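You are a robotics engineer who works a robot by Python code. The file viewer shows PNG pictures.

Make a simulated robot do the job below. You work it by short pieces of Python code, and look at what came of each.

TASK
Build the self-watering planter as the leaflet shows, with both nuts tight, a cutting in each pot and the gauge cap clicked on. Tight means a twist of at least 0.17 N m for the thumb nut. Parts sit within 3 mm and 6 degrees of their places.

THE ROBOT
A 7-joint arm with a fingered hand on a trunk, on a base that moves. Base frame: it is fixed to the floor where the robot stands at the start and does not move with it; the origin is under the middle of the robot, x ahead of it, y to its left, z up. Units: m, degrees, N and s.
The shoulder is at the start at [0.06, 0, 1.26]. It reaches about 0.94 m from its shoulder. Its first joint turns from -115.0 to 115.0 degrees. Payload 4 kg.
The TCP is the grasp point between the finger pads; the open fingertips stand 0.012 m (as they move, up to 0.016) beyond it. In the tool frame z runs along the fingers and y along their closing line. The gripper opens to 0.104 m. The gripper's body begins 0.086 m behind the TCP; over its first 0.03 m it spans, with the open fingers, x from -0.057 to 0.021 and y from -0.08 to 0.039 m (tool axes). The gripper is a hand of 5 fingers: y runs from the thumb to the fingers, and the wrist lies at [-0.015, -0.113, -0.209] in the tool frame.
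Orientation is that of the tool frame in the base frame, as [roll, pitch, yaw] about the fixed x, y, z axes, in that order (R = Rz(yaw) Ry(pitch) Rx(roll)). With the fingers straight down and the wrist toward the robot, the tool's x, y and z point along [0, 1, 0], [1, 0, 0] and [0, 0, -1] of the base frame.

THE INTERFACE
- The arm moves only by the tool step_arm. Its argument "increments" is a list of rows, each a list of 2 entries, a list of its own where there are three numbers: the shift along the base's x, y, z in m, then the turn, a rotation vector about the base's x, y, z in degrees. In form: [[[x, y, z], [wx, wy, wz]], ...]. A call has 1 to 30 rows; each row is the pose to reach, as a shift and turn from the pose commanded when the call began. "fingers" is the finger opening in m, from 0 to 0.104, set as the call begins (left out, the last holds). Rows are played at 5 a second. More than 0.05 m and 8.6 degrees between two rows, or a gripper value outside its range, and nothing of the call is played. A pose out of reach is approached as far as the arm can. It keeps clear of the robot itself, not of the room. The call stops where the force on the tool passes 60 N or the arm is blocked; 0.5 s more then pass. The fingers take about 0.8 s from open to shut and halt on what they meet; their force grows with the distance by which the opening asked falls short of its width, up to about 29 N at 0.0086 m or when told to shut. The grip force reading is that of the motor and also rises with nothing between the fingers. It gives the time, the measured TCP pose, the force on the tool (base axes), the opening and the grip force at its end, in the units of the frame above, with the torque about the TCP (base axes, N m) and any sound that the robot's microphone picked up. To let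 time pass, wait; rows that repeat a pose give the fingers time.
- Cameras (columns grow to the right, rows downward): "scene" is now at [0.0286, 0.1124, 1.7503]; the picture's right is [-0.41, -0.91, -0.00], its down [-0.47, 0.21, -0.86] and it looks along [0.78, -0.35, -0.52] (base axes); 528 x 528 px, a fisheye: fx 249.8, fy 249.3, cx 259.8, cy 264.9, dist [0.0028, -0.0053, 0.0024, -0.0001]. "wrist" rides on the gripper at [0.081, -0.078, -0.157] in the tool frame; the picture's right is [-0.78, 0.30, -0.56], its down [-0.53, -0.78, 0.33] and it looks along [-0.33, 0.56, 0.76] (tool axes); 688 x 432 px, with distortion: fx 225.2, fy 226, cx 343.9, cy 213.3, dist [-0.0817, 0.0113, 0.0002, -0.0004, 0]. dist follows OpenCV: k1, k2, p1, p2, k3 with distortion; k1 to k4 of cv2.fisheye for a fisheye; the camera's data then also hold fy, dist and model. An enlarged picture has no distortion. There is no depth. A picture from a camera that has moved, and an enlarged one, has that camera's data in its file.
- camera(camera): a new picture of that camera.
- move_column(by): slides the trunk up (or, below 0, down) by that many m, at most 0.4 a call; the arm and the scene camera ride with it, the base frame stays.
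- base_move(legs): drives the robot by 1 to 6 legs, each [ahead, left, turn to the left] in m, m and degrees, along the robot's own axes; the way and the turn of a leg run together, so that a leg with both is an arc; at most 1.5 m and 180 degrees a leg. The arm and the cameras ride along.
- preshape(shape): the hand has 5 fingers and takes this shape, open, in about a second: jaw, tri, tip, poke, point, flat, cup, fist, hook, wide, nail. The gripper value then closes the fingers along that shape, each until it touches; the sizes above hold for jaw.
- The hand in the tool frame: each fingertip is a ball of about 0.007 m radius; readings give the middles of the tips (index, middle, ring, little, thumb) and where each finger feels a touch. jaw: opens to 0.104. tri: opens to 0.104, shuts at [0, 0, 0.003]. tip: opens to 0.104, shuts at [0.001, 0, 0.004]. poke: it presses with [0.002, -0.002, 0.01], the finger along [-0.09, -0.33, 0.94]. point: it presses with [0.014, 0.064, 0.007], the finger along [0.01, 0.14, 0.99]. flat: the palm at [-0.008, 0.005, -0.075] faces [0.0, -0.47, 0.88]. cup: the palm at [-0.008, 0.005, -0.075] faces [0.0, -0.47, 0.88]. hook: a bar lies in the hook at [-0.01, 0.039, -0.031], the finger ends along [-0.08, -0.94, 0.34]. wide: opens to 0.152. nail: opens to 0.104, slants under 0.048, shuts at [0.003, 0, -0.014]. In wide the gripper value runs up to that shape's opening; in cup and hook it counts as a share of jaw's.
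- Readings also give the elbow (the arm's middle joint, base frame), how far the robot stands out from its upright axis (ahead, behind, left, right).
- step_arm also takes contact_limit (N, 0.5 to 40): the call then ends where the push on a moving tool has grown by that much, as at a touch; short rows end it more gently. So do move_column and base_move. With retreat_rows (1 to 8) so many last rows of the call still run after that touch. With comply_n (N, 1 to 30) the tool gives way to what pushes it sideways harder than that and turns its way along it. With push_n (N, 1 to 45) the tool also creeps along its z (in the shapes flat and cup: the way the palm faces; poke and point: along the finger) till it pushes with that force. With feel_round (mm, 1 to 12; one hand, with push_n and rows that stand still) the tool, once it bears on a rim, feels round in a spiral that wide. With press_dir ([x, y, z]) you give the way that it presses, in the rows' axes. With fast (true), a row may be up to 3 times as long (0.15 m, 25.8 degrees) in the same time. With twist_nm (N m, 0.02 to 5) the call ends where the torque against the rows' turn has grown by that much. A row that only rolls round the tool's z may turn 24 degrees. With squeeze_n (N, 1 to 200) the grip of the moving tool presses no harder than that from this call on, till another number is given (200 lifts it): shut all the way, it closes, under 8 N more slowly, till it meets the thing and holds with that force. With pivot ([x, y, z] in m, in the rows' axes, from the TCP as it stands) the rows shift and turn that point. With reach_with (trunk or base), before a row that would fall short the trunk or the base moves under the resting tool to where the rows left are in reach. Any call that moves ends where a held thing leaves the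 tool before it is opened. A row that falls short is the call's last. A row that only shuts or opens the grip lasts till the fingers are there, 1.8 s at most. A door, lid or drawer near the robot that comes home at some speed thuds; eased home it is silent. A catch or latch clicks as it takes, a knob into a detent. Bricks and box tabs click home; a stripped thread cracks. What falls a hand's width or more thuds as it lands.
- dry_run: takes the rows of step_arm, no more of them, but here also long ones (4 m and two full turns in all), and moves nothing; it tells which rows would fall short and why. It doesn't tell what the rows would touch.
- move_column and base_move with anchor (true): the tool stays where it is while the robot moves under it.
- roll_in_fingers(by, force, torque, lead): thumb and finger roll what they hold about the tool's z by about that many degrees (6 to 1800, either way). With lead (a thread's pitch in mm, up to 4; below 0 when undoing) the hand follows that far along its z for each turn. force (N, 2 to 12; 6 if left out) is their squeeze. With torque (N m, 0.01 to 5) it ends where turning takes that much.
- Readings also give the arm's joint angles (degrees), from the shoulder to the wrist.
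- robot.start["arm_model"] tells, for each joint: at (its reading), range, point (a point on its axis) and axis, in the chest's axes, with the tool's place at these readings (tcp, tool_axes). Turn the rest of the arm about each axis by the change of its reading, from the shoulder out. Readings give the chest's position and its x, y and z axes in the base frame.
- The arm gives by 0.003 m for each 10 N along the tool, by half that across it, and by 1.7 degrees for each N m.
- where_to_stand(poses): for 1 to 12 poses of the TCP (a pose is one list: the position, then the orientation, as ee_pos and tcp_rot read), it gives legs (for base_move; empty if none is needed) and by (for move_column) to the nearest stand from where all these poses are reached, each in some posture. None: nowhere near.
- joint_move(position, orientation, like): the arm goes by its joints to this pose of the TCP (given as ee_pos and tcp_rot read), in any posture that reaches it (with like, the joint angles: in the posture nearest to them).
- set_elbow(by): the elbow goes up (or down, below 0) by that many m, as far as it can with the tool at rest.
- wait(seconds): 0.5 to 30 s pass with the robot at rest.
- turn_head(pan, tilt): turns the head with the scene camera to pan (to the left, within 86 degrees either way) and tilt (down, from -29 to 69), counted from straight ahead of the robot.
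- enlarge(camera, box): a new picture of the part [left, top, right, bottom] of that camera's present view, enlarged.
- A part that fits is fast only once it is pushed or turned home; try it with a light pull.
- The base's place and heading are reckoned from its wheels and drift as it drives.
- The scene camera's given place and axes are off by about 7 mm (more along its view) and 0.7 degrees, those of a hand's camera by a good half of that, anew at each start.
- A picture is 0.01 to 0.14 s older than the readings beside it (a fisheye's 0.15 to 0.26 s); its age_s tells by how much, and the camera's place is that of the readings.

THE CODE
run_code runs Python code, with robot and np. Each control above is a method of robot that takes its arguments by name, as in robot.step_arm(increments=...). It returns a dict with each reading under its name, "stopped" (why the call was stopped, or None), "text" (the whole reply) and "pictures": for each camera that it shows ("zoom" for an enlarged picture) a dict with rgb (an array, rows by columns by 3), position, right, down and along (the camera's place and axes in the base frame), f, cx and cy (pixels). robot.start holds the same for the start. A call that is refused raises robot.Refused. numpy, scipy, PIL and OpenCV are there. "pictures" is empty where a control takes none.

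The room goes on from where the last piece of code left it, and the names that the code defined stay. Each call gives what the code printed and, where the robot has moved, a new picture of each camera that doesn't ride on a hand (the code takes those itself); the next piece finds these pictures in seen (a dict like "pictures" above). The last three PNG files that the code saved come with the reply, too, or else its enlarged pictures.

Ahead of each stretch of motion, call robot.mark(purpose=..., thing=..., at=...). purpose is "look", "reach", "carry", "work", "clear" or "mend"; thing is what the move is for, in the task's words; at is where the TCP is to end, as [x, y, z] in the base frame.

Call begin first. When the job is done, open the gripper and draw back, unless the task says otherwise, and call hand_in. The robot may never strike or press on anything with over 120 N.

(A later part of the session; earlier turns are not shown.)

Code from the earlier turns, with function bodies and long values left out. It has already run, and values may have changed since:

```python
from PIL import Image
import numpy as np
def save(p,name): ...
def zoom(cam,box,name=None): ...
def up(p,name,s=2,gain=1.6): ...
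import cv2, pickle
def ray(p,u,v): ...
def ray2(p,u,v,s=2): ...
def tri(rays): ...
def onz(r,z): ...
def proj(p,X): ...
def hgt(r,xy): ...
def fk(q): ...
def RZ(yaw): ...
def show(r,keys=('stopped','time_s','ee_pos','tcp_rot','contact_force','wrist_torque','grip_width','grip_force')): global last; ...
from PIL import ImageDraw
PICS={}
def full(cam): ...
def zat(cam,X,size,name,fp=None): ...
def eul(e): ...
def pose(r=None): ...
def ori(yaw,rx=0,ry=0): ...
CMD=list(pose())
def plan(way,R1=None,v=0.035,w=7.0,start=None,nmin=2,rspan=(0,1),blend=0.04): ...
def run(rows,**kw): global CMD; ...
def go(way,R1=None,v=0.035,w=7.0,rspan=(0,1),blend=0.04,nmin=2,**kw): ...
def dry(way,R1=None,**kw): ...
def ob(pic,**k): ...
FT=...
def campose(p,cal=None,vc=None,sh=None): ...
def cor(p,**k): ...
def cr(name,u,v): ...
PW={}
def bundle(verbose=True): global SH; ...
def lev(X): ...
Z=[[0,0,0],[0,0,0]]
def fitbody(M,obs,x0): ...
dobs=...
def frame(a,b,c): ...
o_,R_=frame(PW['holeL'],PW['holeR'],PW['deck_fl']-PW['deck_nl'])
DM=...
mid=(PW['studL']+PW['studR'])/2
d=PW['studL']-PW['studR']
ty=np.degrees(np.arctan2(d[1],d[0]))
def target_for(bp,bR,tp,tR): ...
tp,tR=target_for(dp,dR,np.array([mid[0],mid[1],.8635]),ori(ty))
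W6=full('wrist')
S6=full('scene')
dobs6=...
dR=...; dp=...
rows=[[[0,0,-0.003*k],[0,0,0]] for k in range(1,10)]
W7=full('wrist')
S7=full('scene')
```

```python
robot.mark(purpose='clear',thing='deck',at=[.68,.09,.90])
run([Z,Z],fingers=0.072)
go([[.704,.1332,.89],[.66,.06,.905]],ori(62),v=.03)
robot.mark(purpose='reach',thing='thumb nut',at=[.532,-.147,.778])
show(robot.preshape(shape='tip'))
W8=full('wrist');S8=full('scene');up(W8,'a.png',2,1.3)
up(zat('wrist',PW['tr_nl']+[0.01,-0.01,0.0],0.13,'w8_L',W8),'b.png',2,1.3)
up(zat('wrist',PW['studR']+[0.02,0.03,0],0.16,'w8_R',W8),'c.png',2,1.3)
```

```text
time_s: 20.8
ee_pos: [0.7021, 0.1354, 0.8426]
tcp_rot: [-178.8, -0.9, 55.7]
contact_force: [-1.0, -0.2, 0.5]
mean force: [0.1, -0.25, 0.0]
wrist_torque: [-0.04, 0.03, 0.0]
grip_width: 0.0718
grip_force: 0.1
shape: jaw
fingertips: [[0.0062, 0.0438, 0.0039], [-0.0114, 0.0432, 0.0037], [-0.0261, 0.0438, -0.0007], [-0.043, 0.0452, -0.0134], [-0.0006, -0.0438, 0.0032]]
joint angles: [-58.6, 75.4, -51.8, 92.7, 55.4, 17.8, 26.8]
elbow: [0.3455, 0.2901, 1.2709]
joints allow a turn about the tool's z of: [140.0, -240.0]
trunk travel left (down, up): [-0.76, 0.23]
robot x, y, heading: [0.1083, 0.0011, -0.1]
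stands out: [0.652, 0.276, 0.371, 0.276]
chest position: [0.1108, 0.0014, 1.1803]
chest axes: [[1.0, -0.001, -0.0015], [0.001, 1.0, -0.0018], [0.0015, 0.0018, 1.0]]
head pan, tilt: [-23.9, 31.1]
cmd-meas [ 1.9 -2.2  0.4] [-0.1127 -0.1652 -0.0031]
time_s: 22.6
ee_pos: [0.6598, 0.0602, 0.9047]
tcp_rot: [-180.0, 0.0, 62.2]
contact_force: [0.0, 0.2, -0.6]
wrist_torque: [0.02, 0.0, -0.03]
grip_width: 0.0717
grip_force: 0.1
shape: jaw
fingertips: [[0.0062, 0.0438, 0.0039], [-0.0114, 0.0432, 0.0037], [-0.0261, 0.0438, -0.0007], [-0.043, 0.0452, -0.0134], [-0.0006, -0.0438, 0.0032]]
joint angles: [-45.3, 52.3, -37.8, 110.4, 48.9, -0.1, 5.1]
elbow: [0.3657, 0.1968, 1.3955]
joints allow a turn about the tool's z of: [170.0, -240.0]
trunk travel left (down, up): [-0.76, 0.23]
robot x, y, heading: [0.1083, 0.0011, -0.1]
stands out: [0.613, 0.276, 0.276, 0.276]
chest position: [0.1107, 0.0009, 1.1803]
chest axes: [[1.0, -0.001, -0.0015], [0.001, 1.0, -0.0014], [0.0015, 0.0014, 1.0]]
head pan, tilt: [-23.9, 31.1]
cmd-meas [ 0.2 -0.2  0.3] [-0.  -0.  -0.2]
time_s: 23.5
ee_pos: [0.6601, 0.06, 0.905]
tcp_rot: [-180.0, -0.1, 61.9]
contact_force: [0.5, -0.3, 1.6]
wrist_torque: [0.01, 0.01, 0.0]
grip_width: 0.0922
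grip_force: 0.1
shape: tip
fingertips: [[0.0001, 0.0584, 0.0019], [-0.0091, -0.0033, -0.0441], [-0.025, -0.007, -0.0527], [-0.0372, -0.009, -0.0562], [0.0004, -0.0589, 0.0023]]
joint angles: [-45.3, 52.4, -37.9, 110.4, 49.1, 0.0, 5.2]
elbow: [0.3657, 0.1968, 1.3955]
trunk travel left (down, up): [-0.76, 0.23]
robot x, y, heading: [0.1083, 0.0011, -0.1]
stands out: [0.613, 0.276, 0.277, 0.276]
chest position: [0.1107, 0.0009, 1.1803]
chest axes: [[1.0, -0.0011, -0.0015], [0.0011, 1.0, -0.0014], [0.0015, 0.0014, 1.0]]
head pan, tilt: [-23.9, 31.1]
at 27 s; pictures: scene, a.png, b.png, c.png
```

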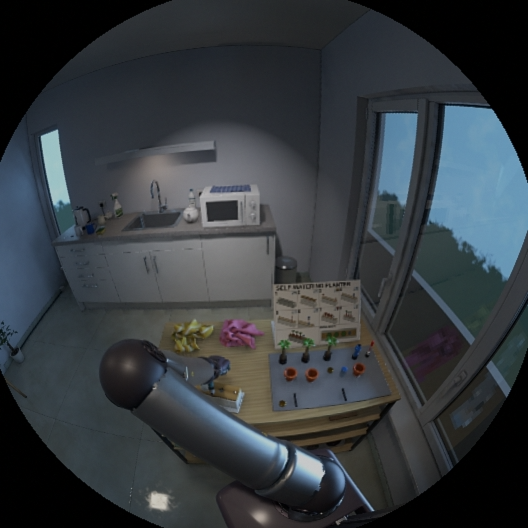

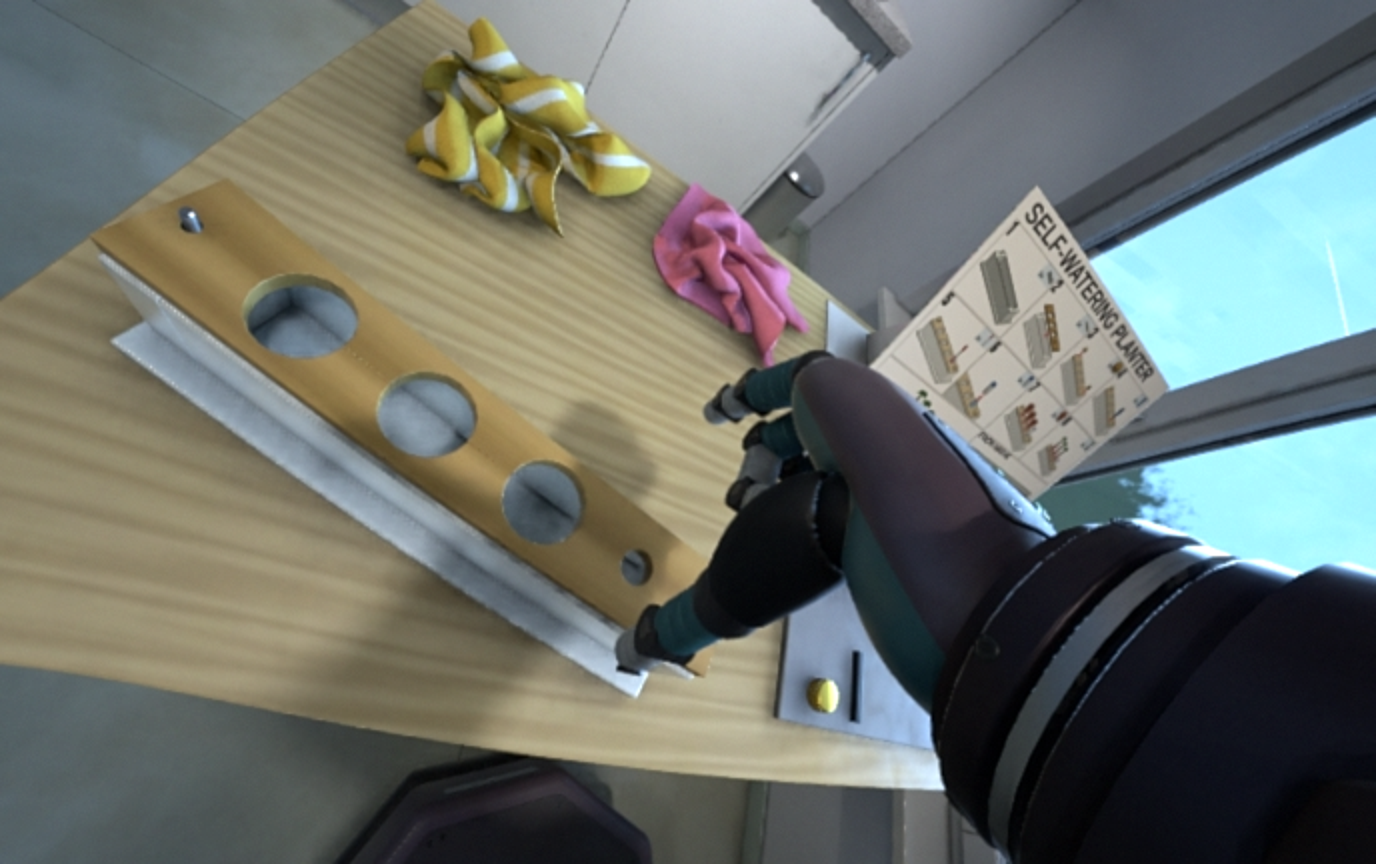

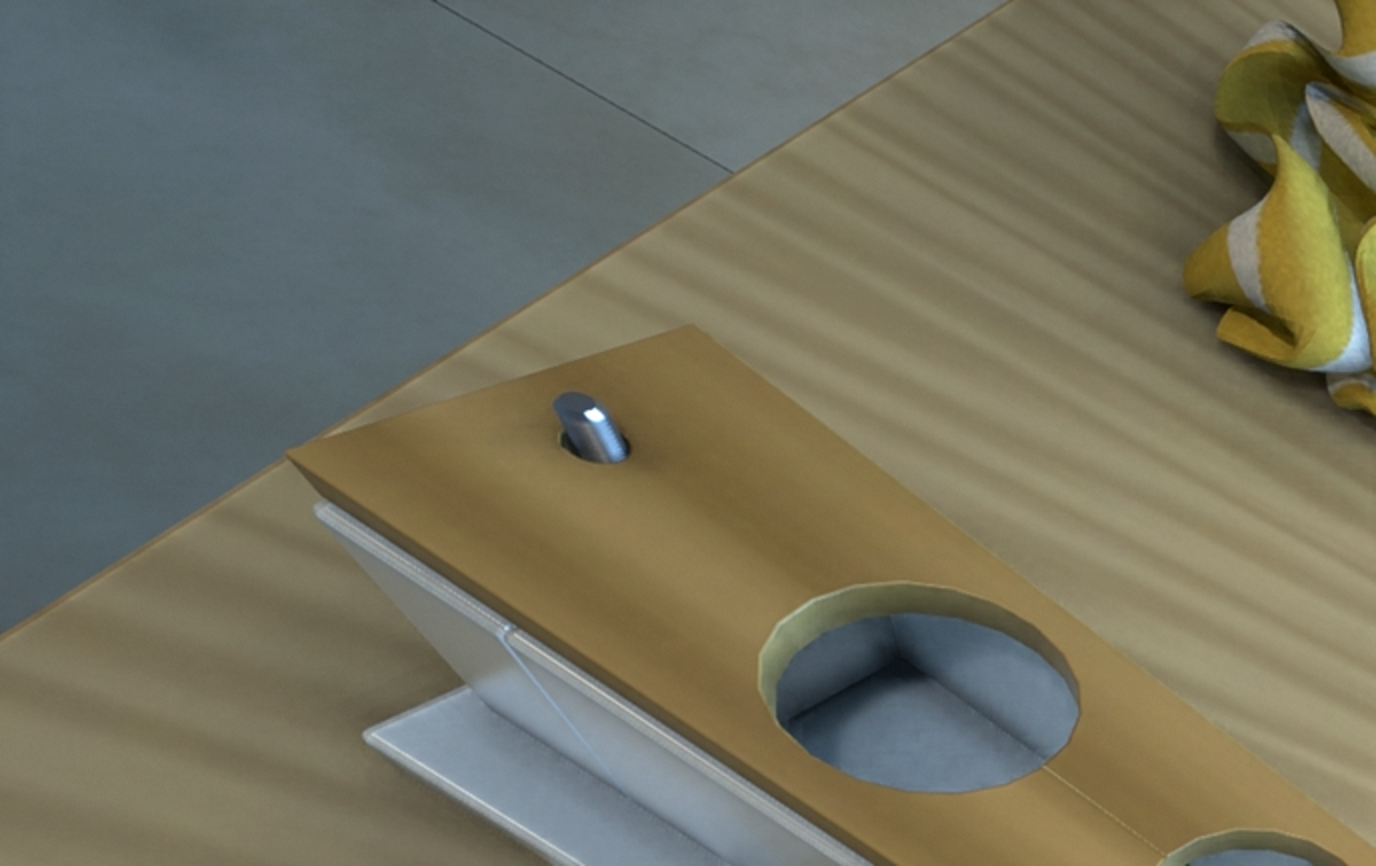

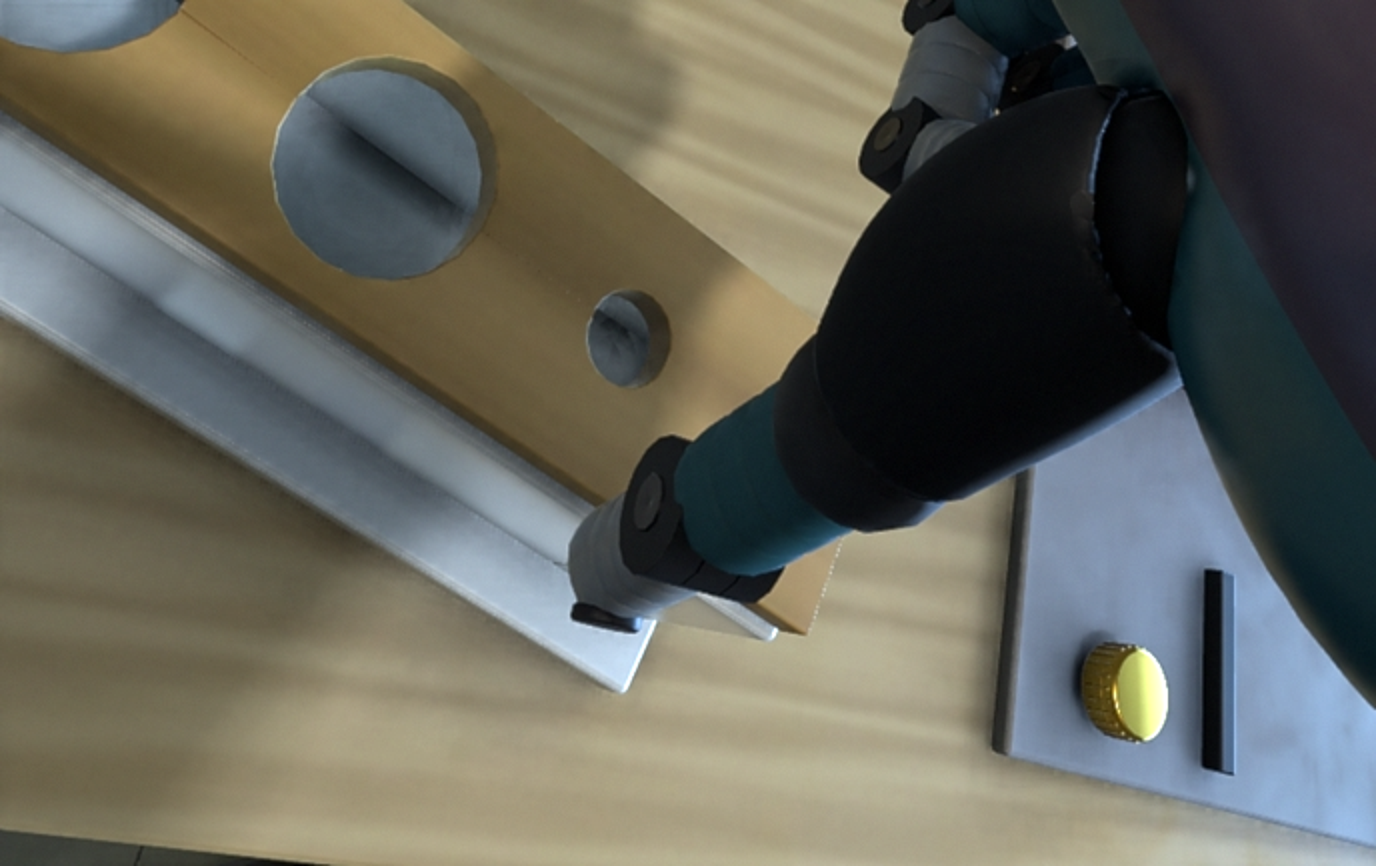

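```python
from scipy.ndimage import map_coordinates, gaussian_filter1d
ob('w8_L',tr_nl=(312,512),fl_nl=(362,737))
ob('w8_R',tr_nr=(775,638),fl_nr=(625,691),mat_nl=(1010,755),nut1=(1142,693),bat_f=(1234,572))
bundle(['studL','studR','nut1','nut2','mat_nl','pot1','pot2','cap','tube'])
def circ(c,r,n=72,R=None):
    a=np.linspace(0,2*np.pi,n,endpoint=False);P=np.stack([r*np.cos(a),r*np.sin(a),0*a],1)
    return np.array(c)+(P if R is None else R.apply(P))
def overlay(name,curves,fn,s=2,gain=1.3,pts=()):
    p=cor(PICS[name]);a=np.clip(p['rgb'].astype(float)*gain,0,255).astype(np.uint8)
    im=Image.fromarray(a).resize((a.shape[1]*s,a.shape[0]*s),Image.BICUBIC);d=ImageDraw.Draw(im)
    for i,c in enumerate(curves):
        uv=(proj(p,c)+.5)*s-.5
        for u,v in uv: d.ellipse([u-1,v-1,u+1,v+1],fill=[(255,0,0),(0,255,0),(0,255,255),(255,0,255),(255,255,255)][i%5])
    for u,v in pts: d.point([(u+.5)*s-.5,(v+.5)*s-.5],fill=(255,255,0))
    if fn: im.save(fn)
    return im
def crop_at(name,curves,X,size,out=440,gain=1.4):
    """view of picture `name` turned upright and centred on X, with curves drawn"""
    p=cor(PICS[name]);X=np.array(X,float);d=X-p['position'];D=np.linalg.norm(d);d/=D
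    a=np.cross(d,[0,0,1.]);a/=np.linalg.norm(a);b=np.cross(d,a)
    q=dict(position=p['position'],right=a,down=b,along=d,f=out*D/size,cx=(out-1)/2,cy=(out-1)/2)
    g=(np.arange(out)-(out-1)/2)/out*size;G=X+g[None,:,None]*a+g[:,None,None]*b
    uv=proj(p,G.reshape(-1,3)).reshape(out,out,2).astype(np.float32)
    im=cv2.remap(np.clip(p['rgb']*float(gain),0,255).astype(np.uint8),uv[...,0],uv[...,1],cv2.INTER_CUBIC)
    im=Image.fromarray(im);dr=ImageDraw.Draw(im)
    for i,c in enumerate(curves):
        for u,v in proj(q,c): dr.rectangle([u-.5,v-.5,u+.5,v+.5],fill=[(255,0,0),(0,255,0),(0,255,255),(255,0,255),(255,255,255)][i%5])
    dr.text((3,3),name,fill=(255,255,0));im.q=q
    return im
def sheet(ims,fn,cols=3):
    w,h=ims[0].size;rows=(len(ims)+cols-1)//cols;S=Image.new('RGB',(w*min(cols,len(ims)),h*rows))
    for i,im in enumerate(ims): S.paste(im,((i%cols)*w,(i//cols)*h))
    S.save(fn)
zm=PW['mat_nl'][2];n1=PW['nut1']
cv=[circ(n1+[0,0,-.001],.013,48),circ([n1[0],n1[1],zm+.001],.013,48)]
ims=[crop_at(n,cv,n1-[0,0,.008],.05) for n in('w1_a','w2_a','w8_R','s1_a')]
n2=PW['nut2'];cv=[circ(n2+[0,0,-.001],.013,48),circ([n2[0],n2[1],zm+.001],.013,48)]
ims+=[crop_at(n,cv,n2-[0,0,.008],.05) for n in('w2_e','w4_cap')]
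sheet(ims,'a.png')
```

```text
rms 0.5603450947102278 bad [('WB', 'fl_nr', array([-0.8,  2.6]))]
ft [ 0.9518  0.2934  0.5309 -0.3682 -0.5045  0.4884]
wrist [ 0.07   -0.0722 -0.0206] [ 0.3302 -1.8404 -6.0107] sd [0.062  0.0799 0.0529] [0.6897 0.6054 1.9899]
scene [ 0.0681 -0.5059  0.1648] [ 2.7238 -2.2107 10.4818] shift [ 0.0001  0.0003 -0.0008]
cap [ 0.5375 -0.4381  0.815 ] [1.3 1.4 2.2]
mat_nl [ 0.5216 -0.104   0.7665] [0.8 1.2 1.5]
nut1 [ 0.5308 -0.1463  0.784 ] [0.8 1.1 1.5]
nut2 [ 0.5815 -0.4034  0.7823] [1.5 1.2 2.3]
pot1 [ 0.6247 -0.2283  0.8206] [1.  1.  1.7]
pot2 [ 0.5817 -0.3033  0.82  ] [1.2 1.  1.8]
studL [0.7955 0.2636 0.8476] [0.8 1.3 1.6]
studR [0.614  0.0094 0.8477] [0.8 1.2 1.6]
tube [ 0.5879 -0.5497  0.8539] [1.3 1.6 2. ]
at 27 s; pictures: a.png
```

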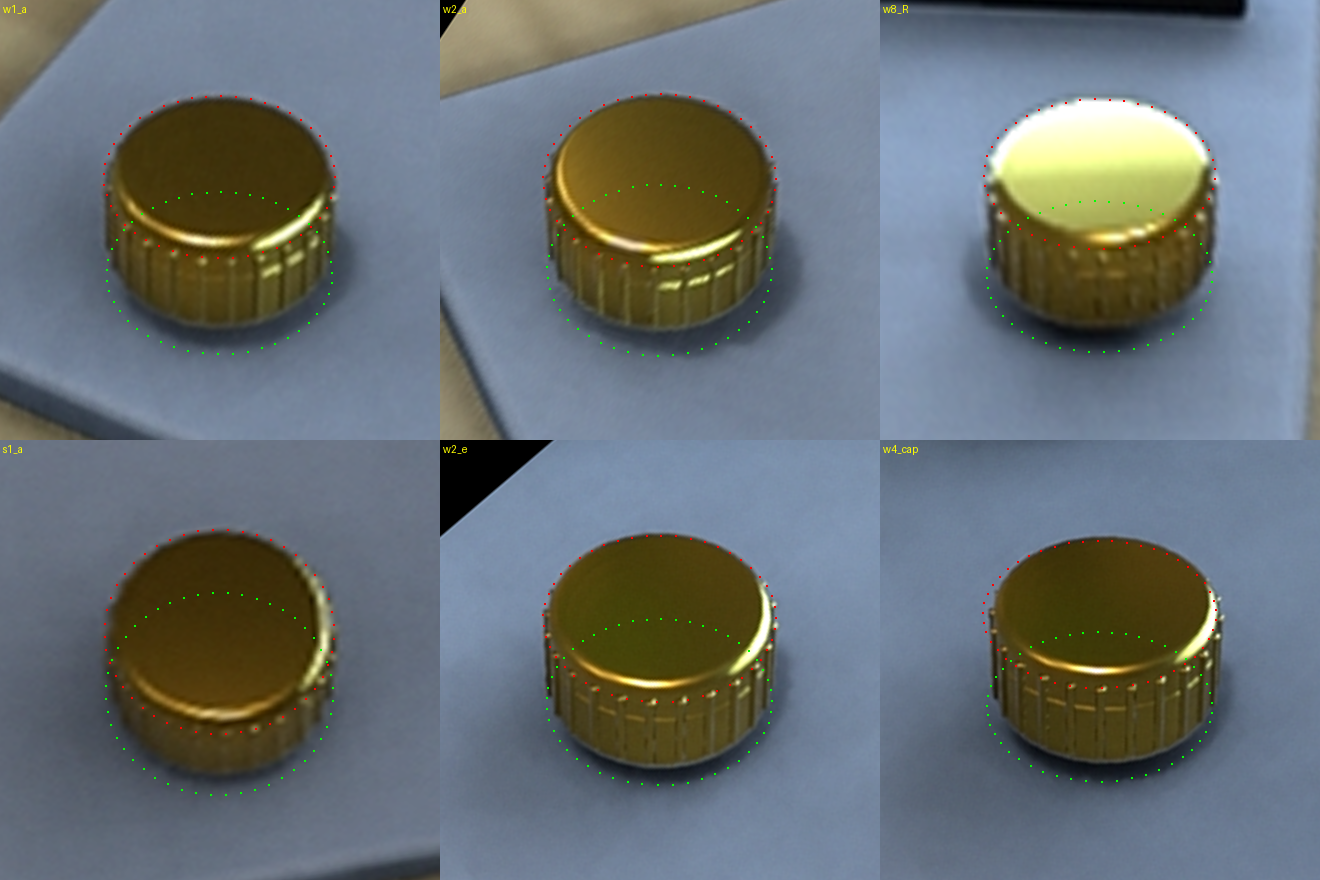

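```python
n1=PW['nut1']
robot.mark(purpose='reach',thing='thumb nut',at=[float(n1[0]),float(n1[1]),.7805])
go([[.56,-.10,.895],[n1[0],n1[1],.86],[n1[0],n1[1],.808]],ori(75),fingers=0.044,blend=.06)
W9=full('wrist');S9=full('scene');up(W9,'a.png',2,1.3)
up(zat('wrist',n1+[0,0,.01],0.11,'w9_n',W9),'b.png',2,1.3)
up(zat('wrist',PW['studR']+[0,0,-.02],0.13,'w9_R',W9),'c.png',2,1.1)
```

```text
time_s: 30.0
ee_pos: [0.5304, -0.1467, 0.8076]
tcp_rot: [-179.7, -0.3, 75.0]
contact_force: [-0.2, 0.5, 0.6]
wrist_torque: [0.0, 0.0, -0.01]
grip_width: 0.0434
grip_force: 0.1
shape: tip
fingertips: [[0.0002, 0.0287, 0.0046], [-0.0089, -0.0039, -0.0478], [-0.0241, -0.0069, -0.0545], [-0.035, -0.0079, -0.062], [0.0, -0.0298, 0.0035]]
joint angles: [23.9, 57.9, -4.2, 124.8, -15.4, -40.3, 5.2]
elbow: [0.4427, -0.1208, 1.3661]
joints allow a turn about the tool's z of: [350.0, -330.0]
trunk travel left (down, up): [-0.76, 0.23]
robot x, y, heading: [0.1083, 0.0011, -0.1]
stands out: [0.475, 0.276, 0.276, 0.276]
chest position: [0.1113, -0.0, 1.1798]
chest axes: [[1.0, -0.0011, -0.0014], [0.0011, 1.0, 0.0], [0.0014, 0.0, 1.0]]
head pan, tilt: [-23.9, 31.1]
cmd-meas [0.4336 0.3945 0.4   ] [-0.3674 -0.2121 -0.0008]
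at 30 s; pictures: scene, a.png, b.png, c.png
```

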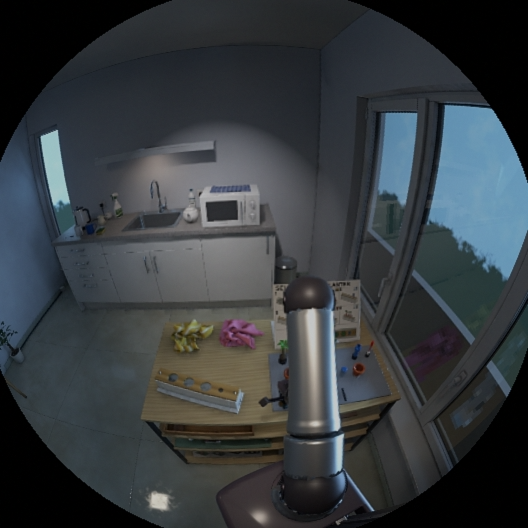

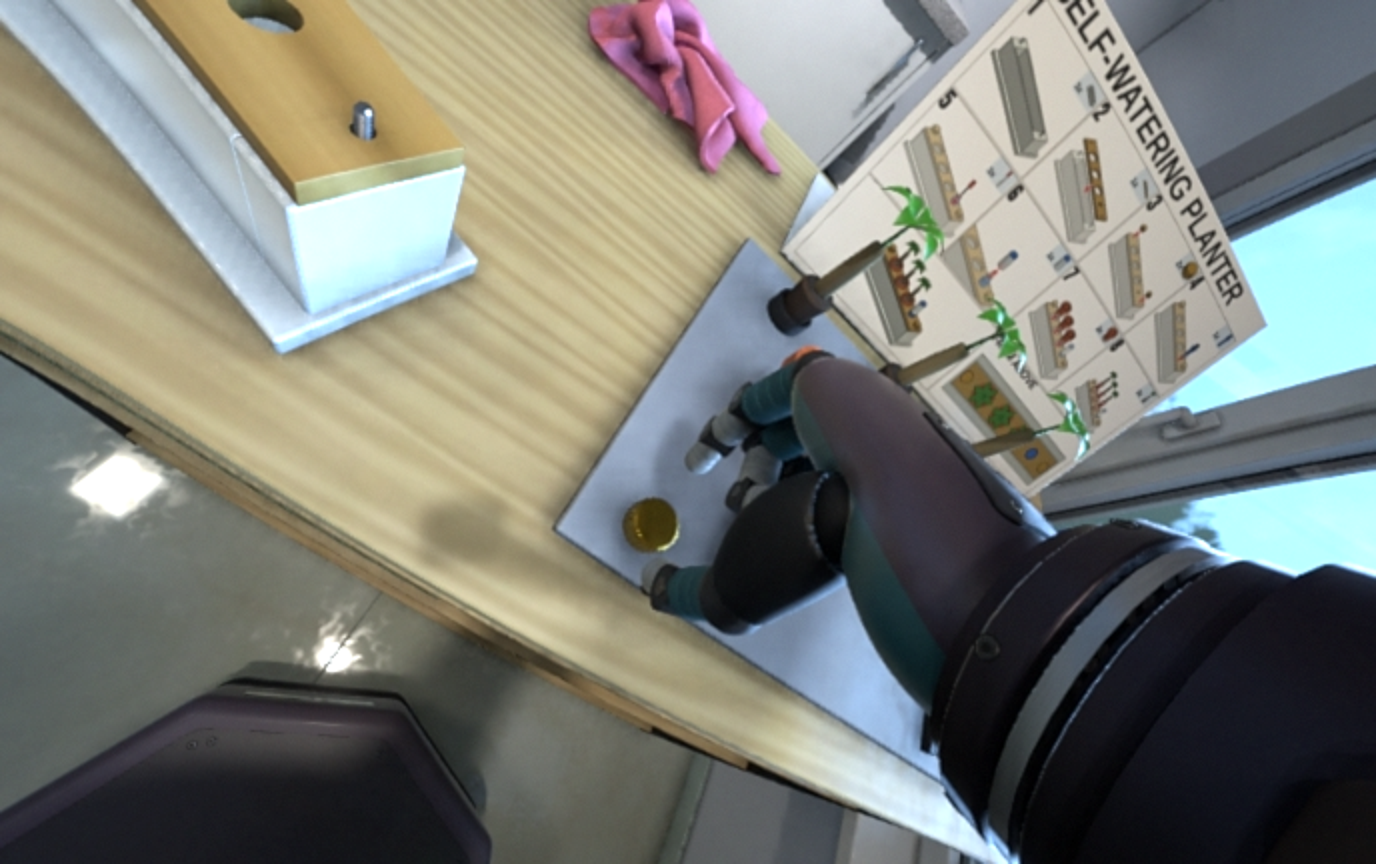

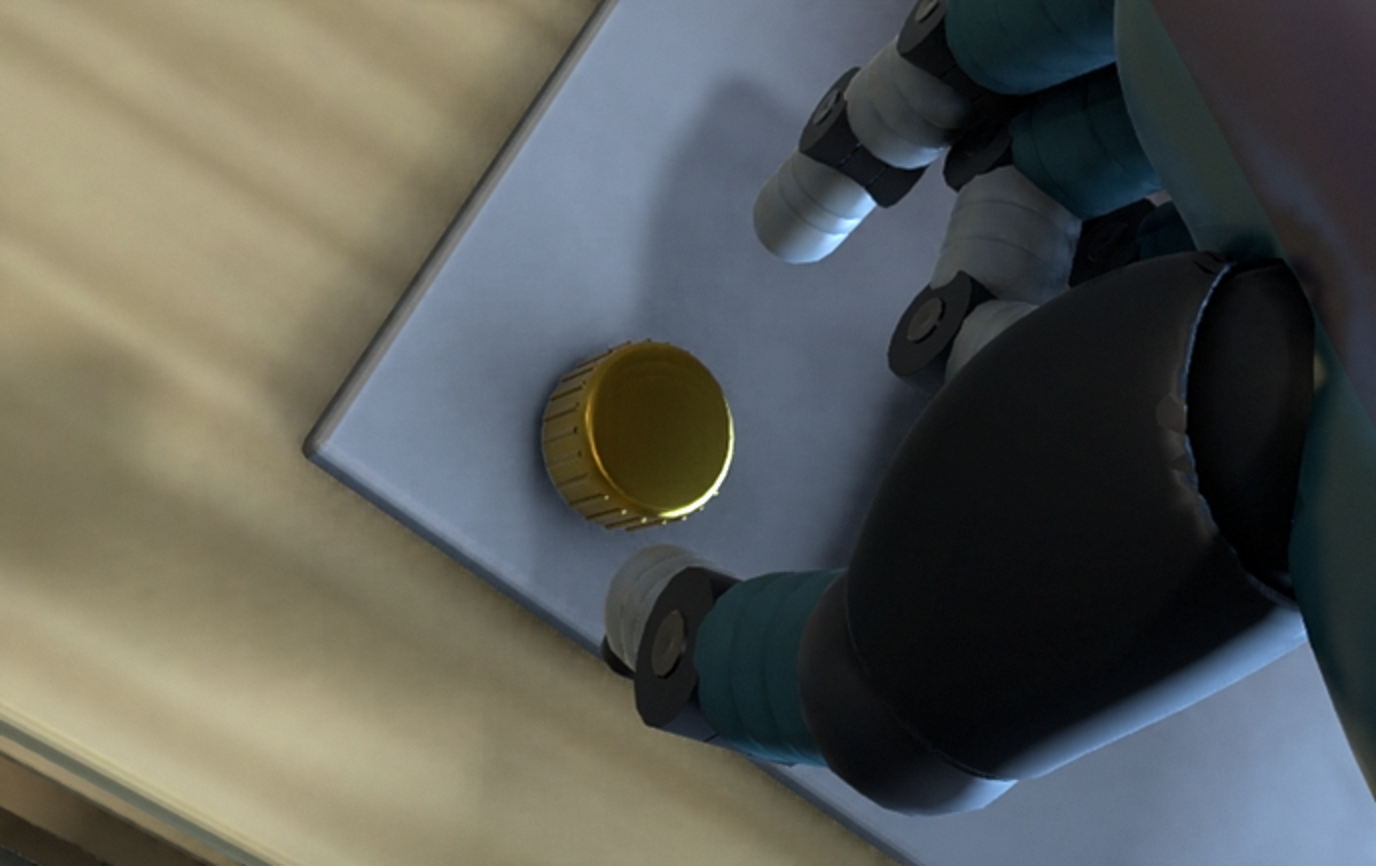

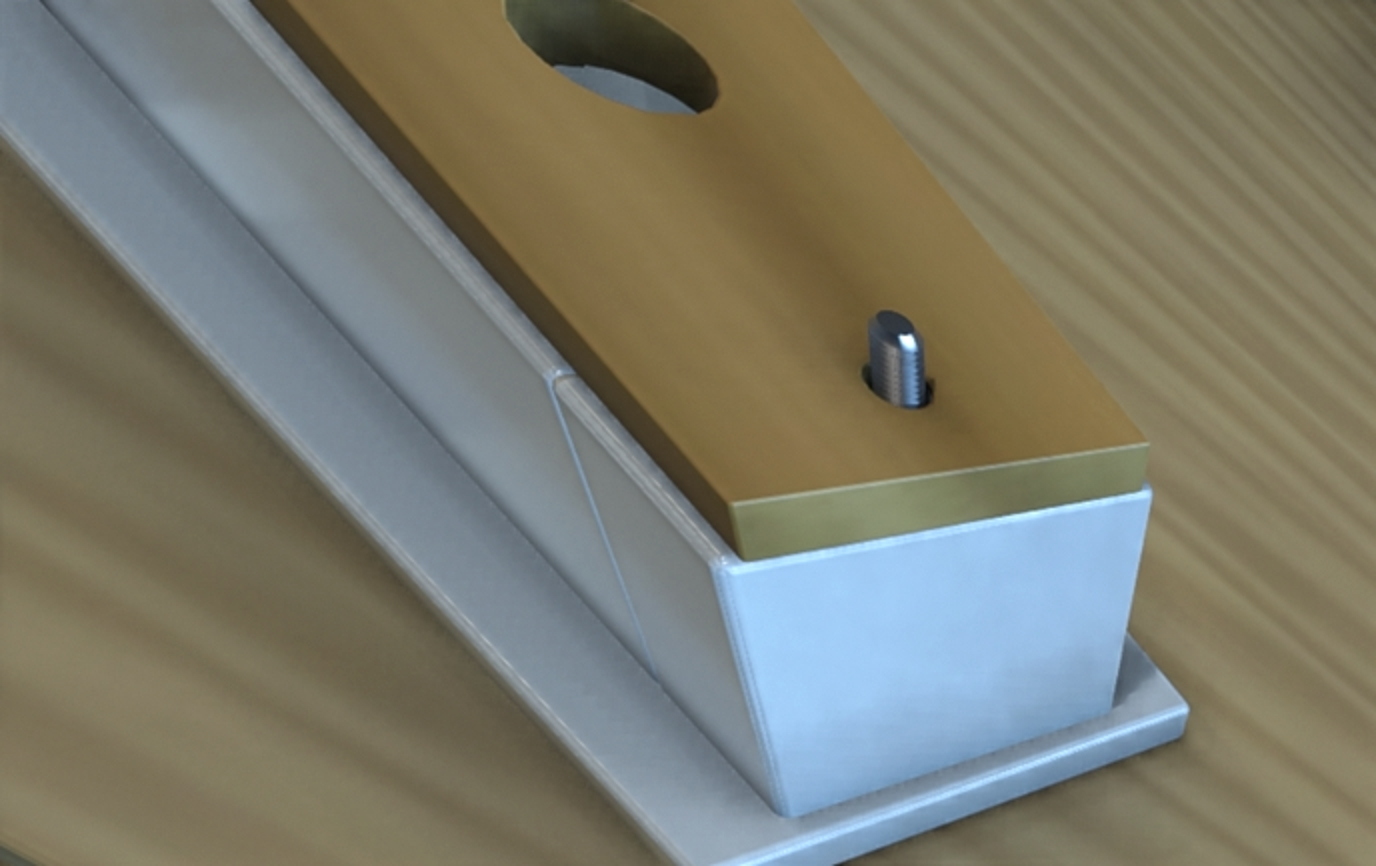

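```python
ob('w9_n',nut1=(661,427),mat_nl=(309,455))
ob('w9_R',tr_nr=(722,571),tr_fr=(1152,488),fl_fr=(1188,708),D_nr=(734,502),D_fr=(1148,443),tipR=(893,324))
ob('w8_R',D_nr=(808,634),D_gh=(628,339))
ob('w8_L',D_nl=(286,454),D_fl=(692,324),tipL=(574,404))
FT.append(('w9_n',np.array([0.0002,0.0287,0.0046]),(797,219)))
up(zat('scene',PW['studL']+[-0.02,-0.03,0],0.16,'s9_L',S9),'a.png',2,1.3)
up(zat('scene',PW['studR']+[0.03,0.04,0],0.17,'s9_R',S9),'b.png',2,1.3)
zat('wrist',[.72,-.24,.83],0.16,'w9_cut1',W9)
```

```text
at 30 s; pictures: a.png, b.png
```

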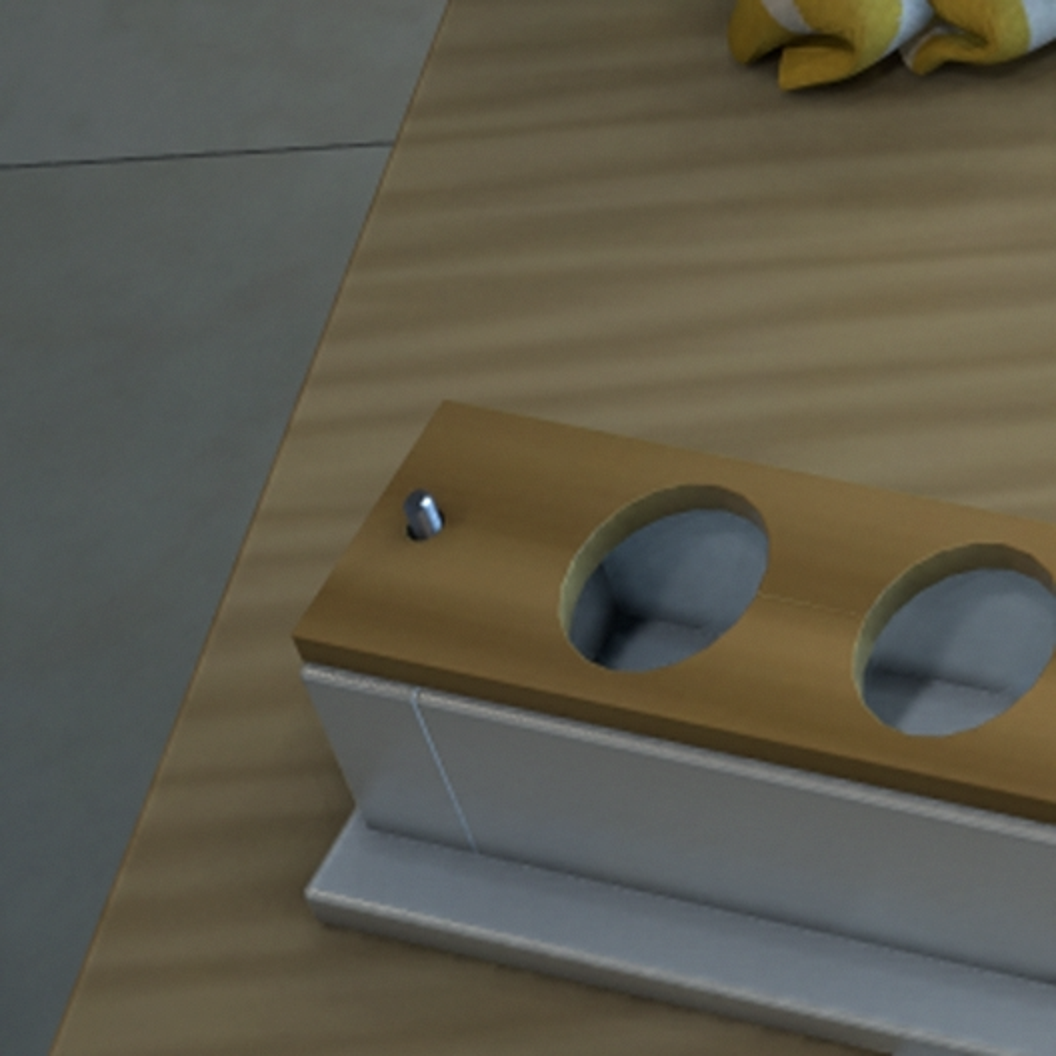

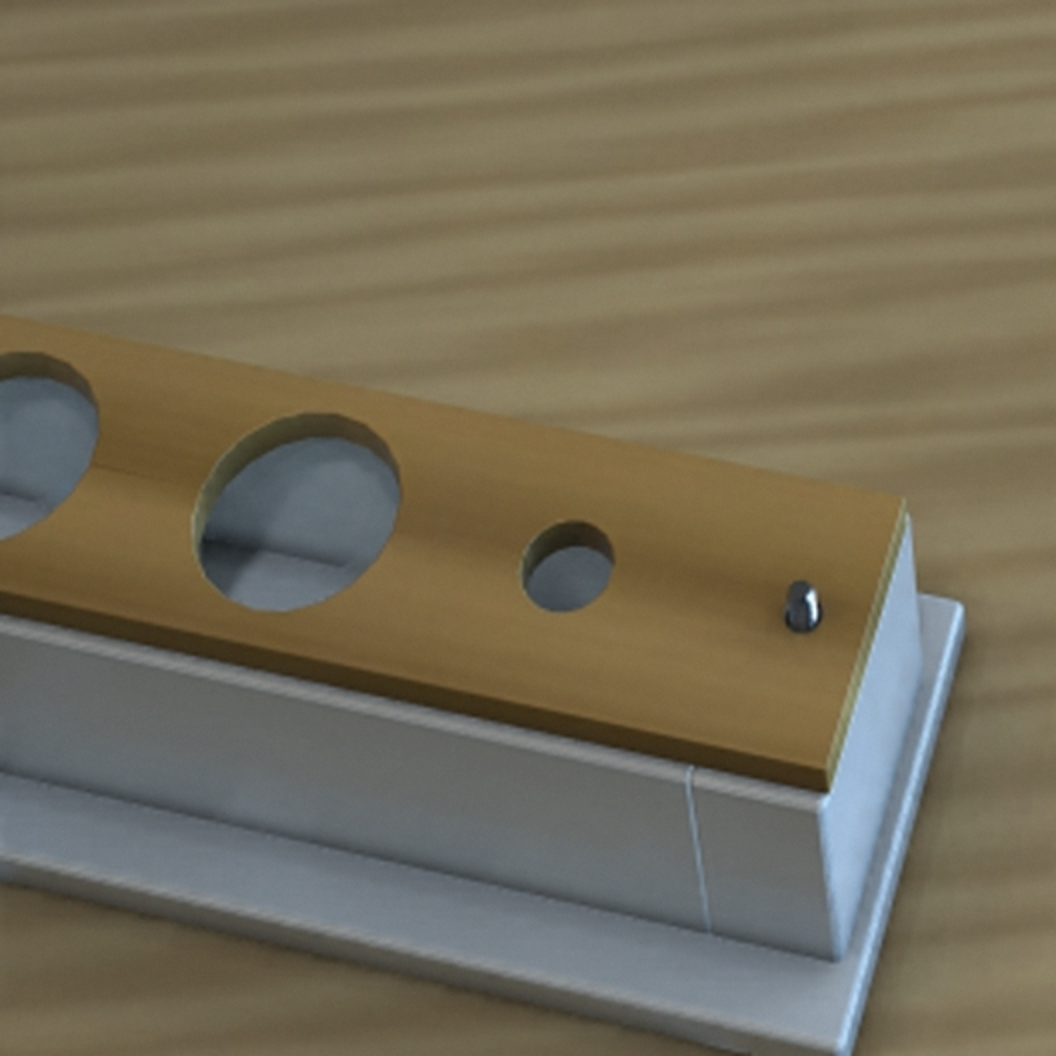

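```python
ob('s9_L',D_nl=(292,636),D_fl=(445,400),tipL=(417,499),fl_nl=(305,893),tr_nl=(300,670))
ob('s9_R',D_nr=(828,770),D_fr=(904,497),D_gh=(567,565),tipR=(801,589),fl_fr=(963,603),tr_nr=(822,806))
def lev2(X):
    z=np.array([X[n][2] for n in('D_nl','D_fl','D_nr','D_fr','D_gh')])
    return list((z-z.mean())/.0002)+list((X['tipL']-X['studL'])[:2]/.0003)+list((X['tipR']-X['studR'])[:2]/.0003)+[(X['tipL'][2]-X['tipR'][2])/.0002,(X['nut1'][2]-X['nut2'][2])/.0002,(X['pot1'][2]-X['pot2'][2])/.0002]
EXTRA=[lev,lev2]
bundle(['tipL','tipR','nut1','nut2','mat_nl','D_nl','D_nr','D_gh','tr_nr'])
p,R=pose();print(R.inv().apply(PW['nut1']-p)*1000)
```

```text
rms 0.6440170501538037 bad [('WB', 'fl_nr', array([-0.7,  2.8]))]
ft [ 0.9611  0.0662  0.5601 -0.5715 -0.4527  0.3055 -0.2531  0.3966]
wrist [ 0.0519 -0.0796 -0.0589] [ 0.358  -1.6794 -5.5877] sd [0.0568 0.0705 0.0483] [0.5839 0.5371 1.838 ]
scene [ 0.0502 -0.5296  0.1616] [ 3.522  -1.9442 10.86  ] shift [ 0.0001  0.0001 -0.0006]
D_gh [0.6431 0.0518 0.8406] [0.7 1.1 1.4]
D_nl [0.7787 0.2912 0.8406] [0.8 1.2 1.4]
D_nr [0.5816 0.0144 0.8406] [0.7 1.1 1.4]
mat_nl [ 0.521  -0.1042  0.7662] [0.8 1.  1.4]
nut1 [ 0.5306 -0.1467  0.7837] [0.8 1.  1.4]
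nut2 [ 0.58   -0.4027  0.7837] [0.8 0.9 1.4]
tipL [0.7947 0.2635 0.8496] [0.8 1.2 1.5]
tipR [0.6134 0.0092 0.8496] [0.8 1.1 1.5]
tr_nr [0.58   0.0165 0.8302] [0.7 1.1 1.4]
[-0.0407  0.2939 23.9198]
at 30 s; pictures: none, as the robot has not moved
```

```python
robot.mark(purpose='reach',thing='thumb nut',at=[.5306,-.1467,.7807])
go([CMD[0]+[0.0003,0,-0.0268]],v=.010)
run([Z],fingers=0.0,squeeze_n=8)
W10=full('wrist')
zat('wrist',PW['nut1']+[0,0,-.003],0.07,'w10_n',W10)
up(PICS['w10_n'],'a.png',2,1.4)
```

```text
time_s: 31.2
ee_pos: [0.5303, -0.1454, 0.7812]
tcp_rot: [-179.8, -0.4, 75.0]
contact_force: [0.0, 0.0, 0.4]
wrist_torque: [-0.02, 0.01, -0.02]
grip_width: 0.0434
grip_force: 0.2
shape: tip
fingertips: [[0.0002, 0.0287, 0.0046], [-0.0089, -0.0039, -0.0478], [-0.0241, -0.0069, -0.0545], [-0.035, -0.0079, -0.062], [0.0, -0.0298, 0.0035]]
joint angles: [23.6, 63.0, -4.3, 122.4, -14.3, -42.9, 4.6]
elbow: [0.457, -0.1266, 1.338]
joints allow a turn about the tool's z of: [350.0, -330.0]
trunk travel left (down, up): [-0.76, 0.23]
robot x, y, heading: [0.1083, 0.0011, -0.1]
stands out: [0.474, 0.276, 0.276, 0.276]
chest position: [0.1115, -0.0001, 1.1798]
chest axes: [[1.0, -0.001, -0.0015], [0.001, 1.0, 0.0001], [0.0015, -0.0001, 1.0]]
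head pan, tilt: [-23.9, 31.1]
cmd-meas [ 0.8336 -0.9055  0.    ] [-0.4381 -0.0897 -0.0007]
time_s: 33.1
ee_pos: [0.5303, -0.1455, 0.7811]
tcp_rot: [-179.8, -0.2, 75.0]
contact_force: [-0.7, 0.2, 0.9]
mean force: [-0.25, 0.04, 0.27]
wrist_torque: [-0.04, 0.03, 0.01]
grip_width: 0.0211
grip_force: 8.2
shape: tip
fingertips: [[0.0007, 0.0158, 0.0037], [-0.0081, -0.0038, -0.0523], [-0.024, -0.0072, -0.0606], [-0.0362, -0.008, -0.0667], [0.0005, -0.0185, 0.0032]]
touch: [[0.0006, 0.0123, 0.0044], -, -, -, [-0.0008, -0.0136, 0.0022]]
joint angles: [23.6, 63.1, -4.3, 122.4, -14.2, -43.0, 4.6]
elbow: [0.4572, -0.1253, 1.3359]
joints allow a turn about the tool's z of: [350.0, -330.0]
trunk travel left (down, up): [-0.76, 0.23]
robot x, y, heading: [0.1083, 0.0011, -0.1]
stands out: [0.466, 0.276, 0.276, 0.276]
chest position: [0.1114, -0.0001, 1.1798]
chest axes: [[1.0, -0.0011, -0.0015], [0.0011, 1.0, 0.0001], [0.0015, -0.0001, 1.0]]
head pan, tilt: [-23.9, 31.1]
cmd-meas [ 0.8336 -0.8055  0.1   ] [-0.2449 -0.1414 -0.0003]
at 33 s; pictures: scene, a.png
```

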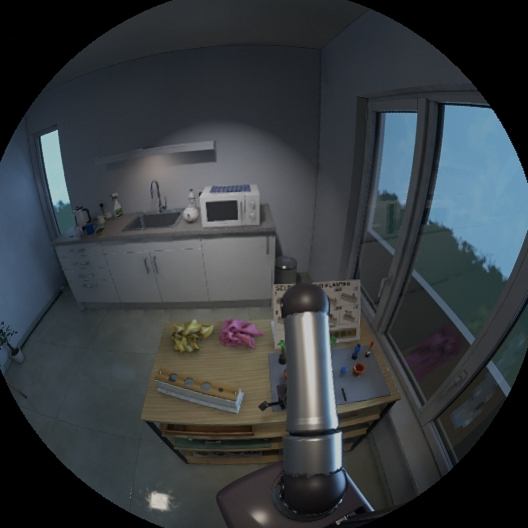

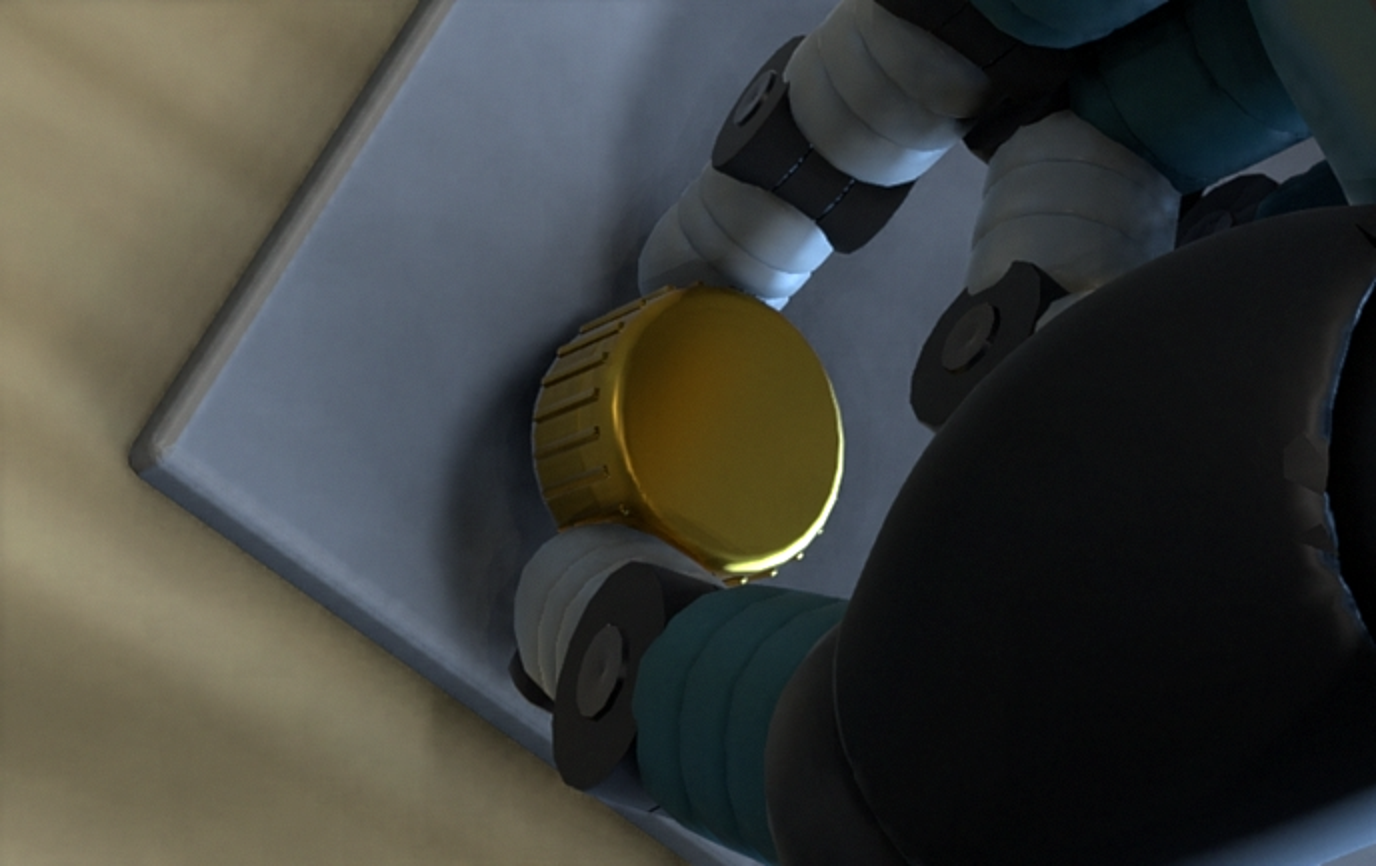

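```python
sL=PW['tipL'];
way=[[CMD[0][0],CMD[0][1],.90],[sL[0]-.02,sL[1]-.03,.905],[sL[0],sL[1],.891]]
dry(way,ori(100),rspan=(.1,.95),blend=.07)
robot.mark(purpose='carry',thing='thumb nut',at=[float(sL[0]),float(sL[1]),.863])
go(way,ori(100),rspan=(.1,.95),blend=.07)
W11=full('wrist');S11=full('scene');up(W11,'a.png',2,1.3)
up(zat('wrist',sL+[0,0,.015],0.08,'w11_n',W11),'b.png',2,1.4)
up(zat('scene',sL+[0,0,.015],0.13,'s11_n',S11),'c.png',2,1.4)
```

```text
every row is in reach
fingertips at the last pose, as now bent (base frame): [[0.81, 0.268, 0.886], [0.792, 0.256, 0.943], [0.792, 0.239, 0.951], [0.793, 0.227, 0.957], [0.777, 0.261, 0.887]]
time_s: 38.2
ee_pos: [0.7945, 0.2641, 0.8908]
tcp_rot: [179.8, -0.4, 99.8]
contact_force: [0.7, 0.2, -0.6]
wrist_torque: [-0.01, 0.05, 0.02]
grip_width: 0.0196
grip_force: 7.9
shape: tip
fingertips: [[0.0007, 0.0158, 0.0037], [-0.0077, -0.002, -0.0592], [-0.0247, -0.0039, -0.0652], [-0.0367, -0.0062, -0.0712], [0.0012, -0.0176, 0.0025]]
touch: [[0.0002, 0.0117, 0.004], -, -, -, [0.0007, -0.0134, 0.0022]]
joint angles: [-33.6, 63.4, -16.4, 71.7, 14.6, 10.4, 7.4]
elbow: [0.4304, 0.1778, 1.3375]
joints allow a turn about the tool's z of: [80.0, -90.0]
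trunk travel left (down, up): [-0.76, 0.23]
robot x, y, heading: [0.1083, 0.0011, -0.1]
stands out: [0.73, 0.276, 0.296, 0.276]
chest position: [0.1124, 0.0029, 1.1795]
chest axes: [[1.0, -0.001, -0.002], [0.001, 1.0, -0.0017], [0.002, 0.0017, 1.0]]
head pan, tilt: [-23.9, 31.1]
cmd-meas [ 0.2274 -0.6106  0.2   ] [-0.4284  0.1282  0.2007]
at 38 s; pictures: scene, a.png, b.png, c.png
```

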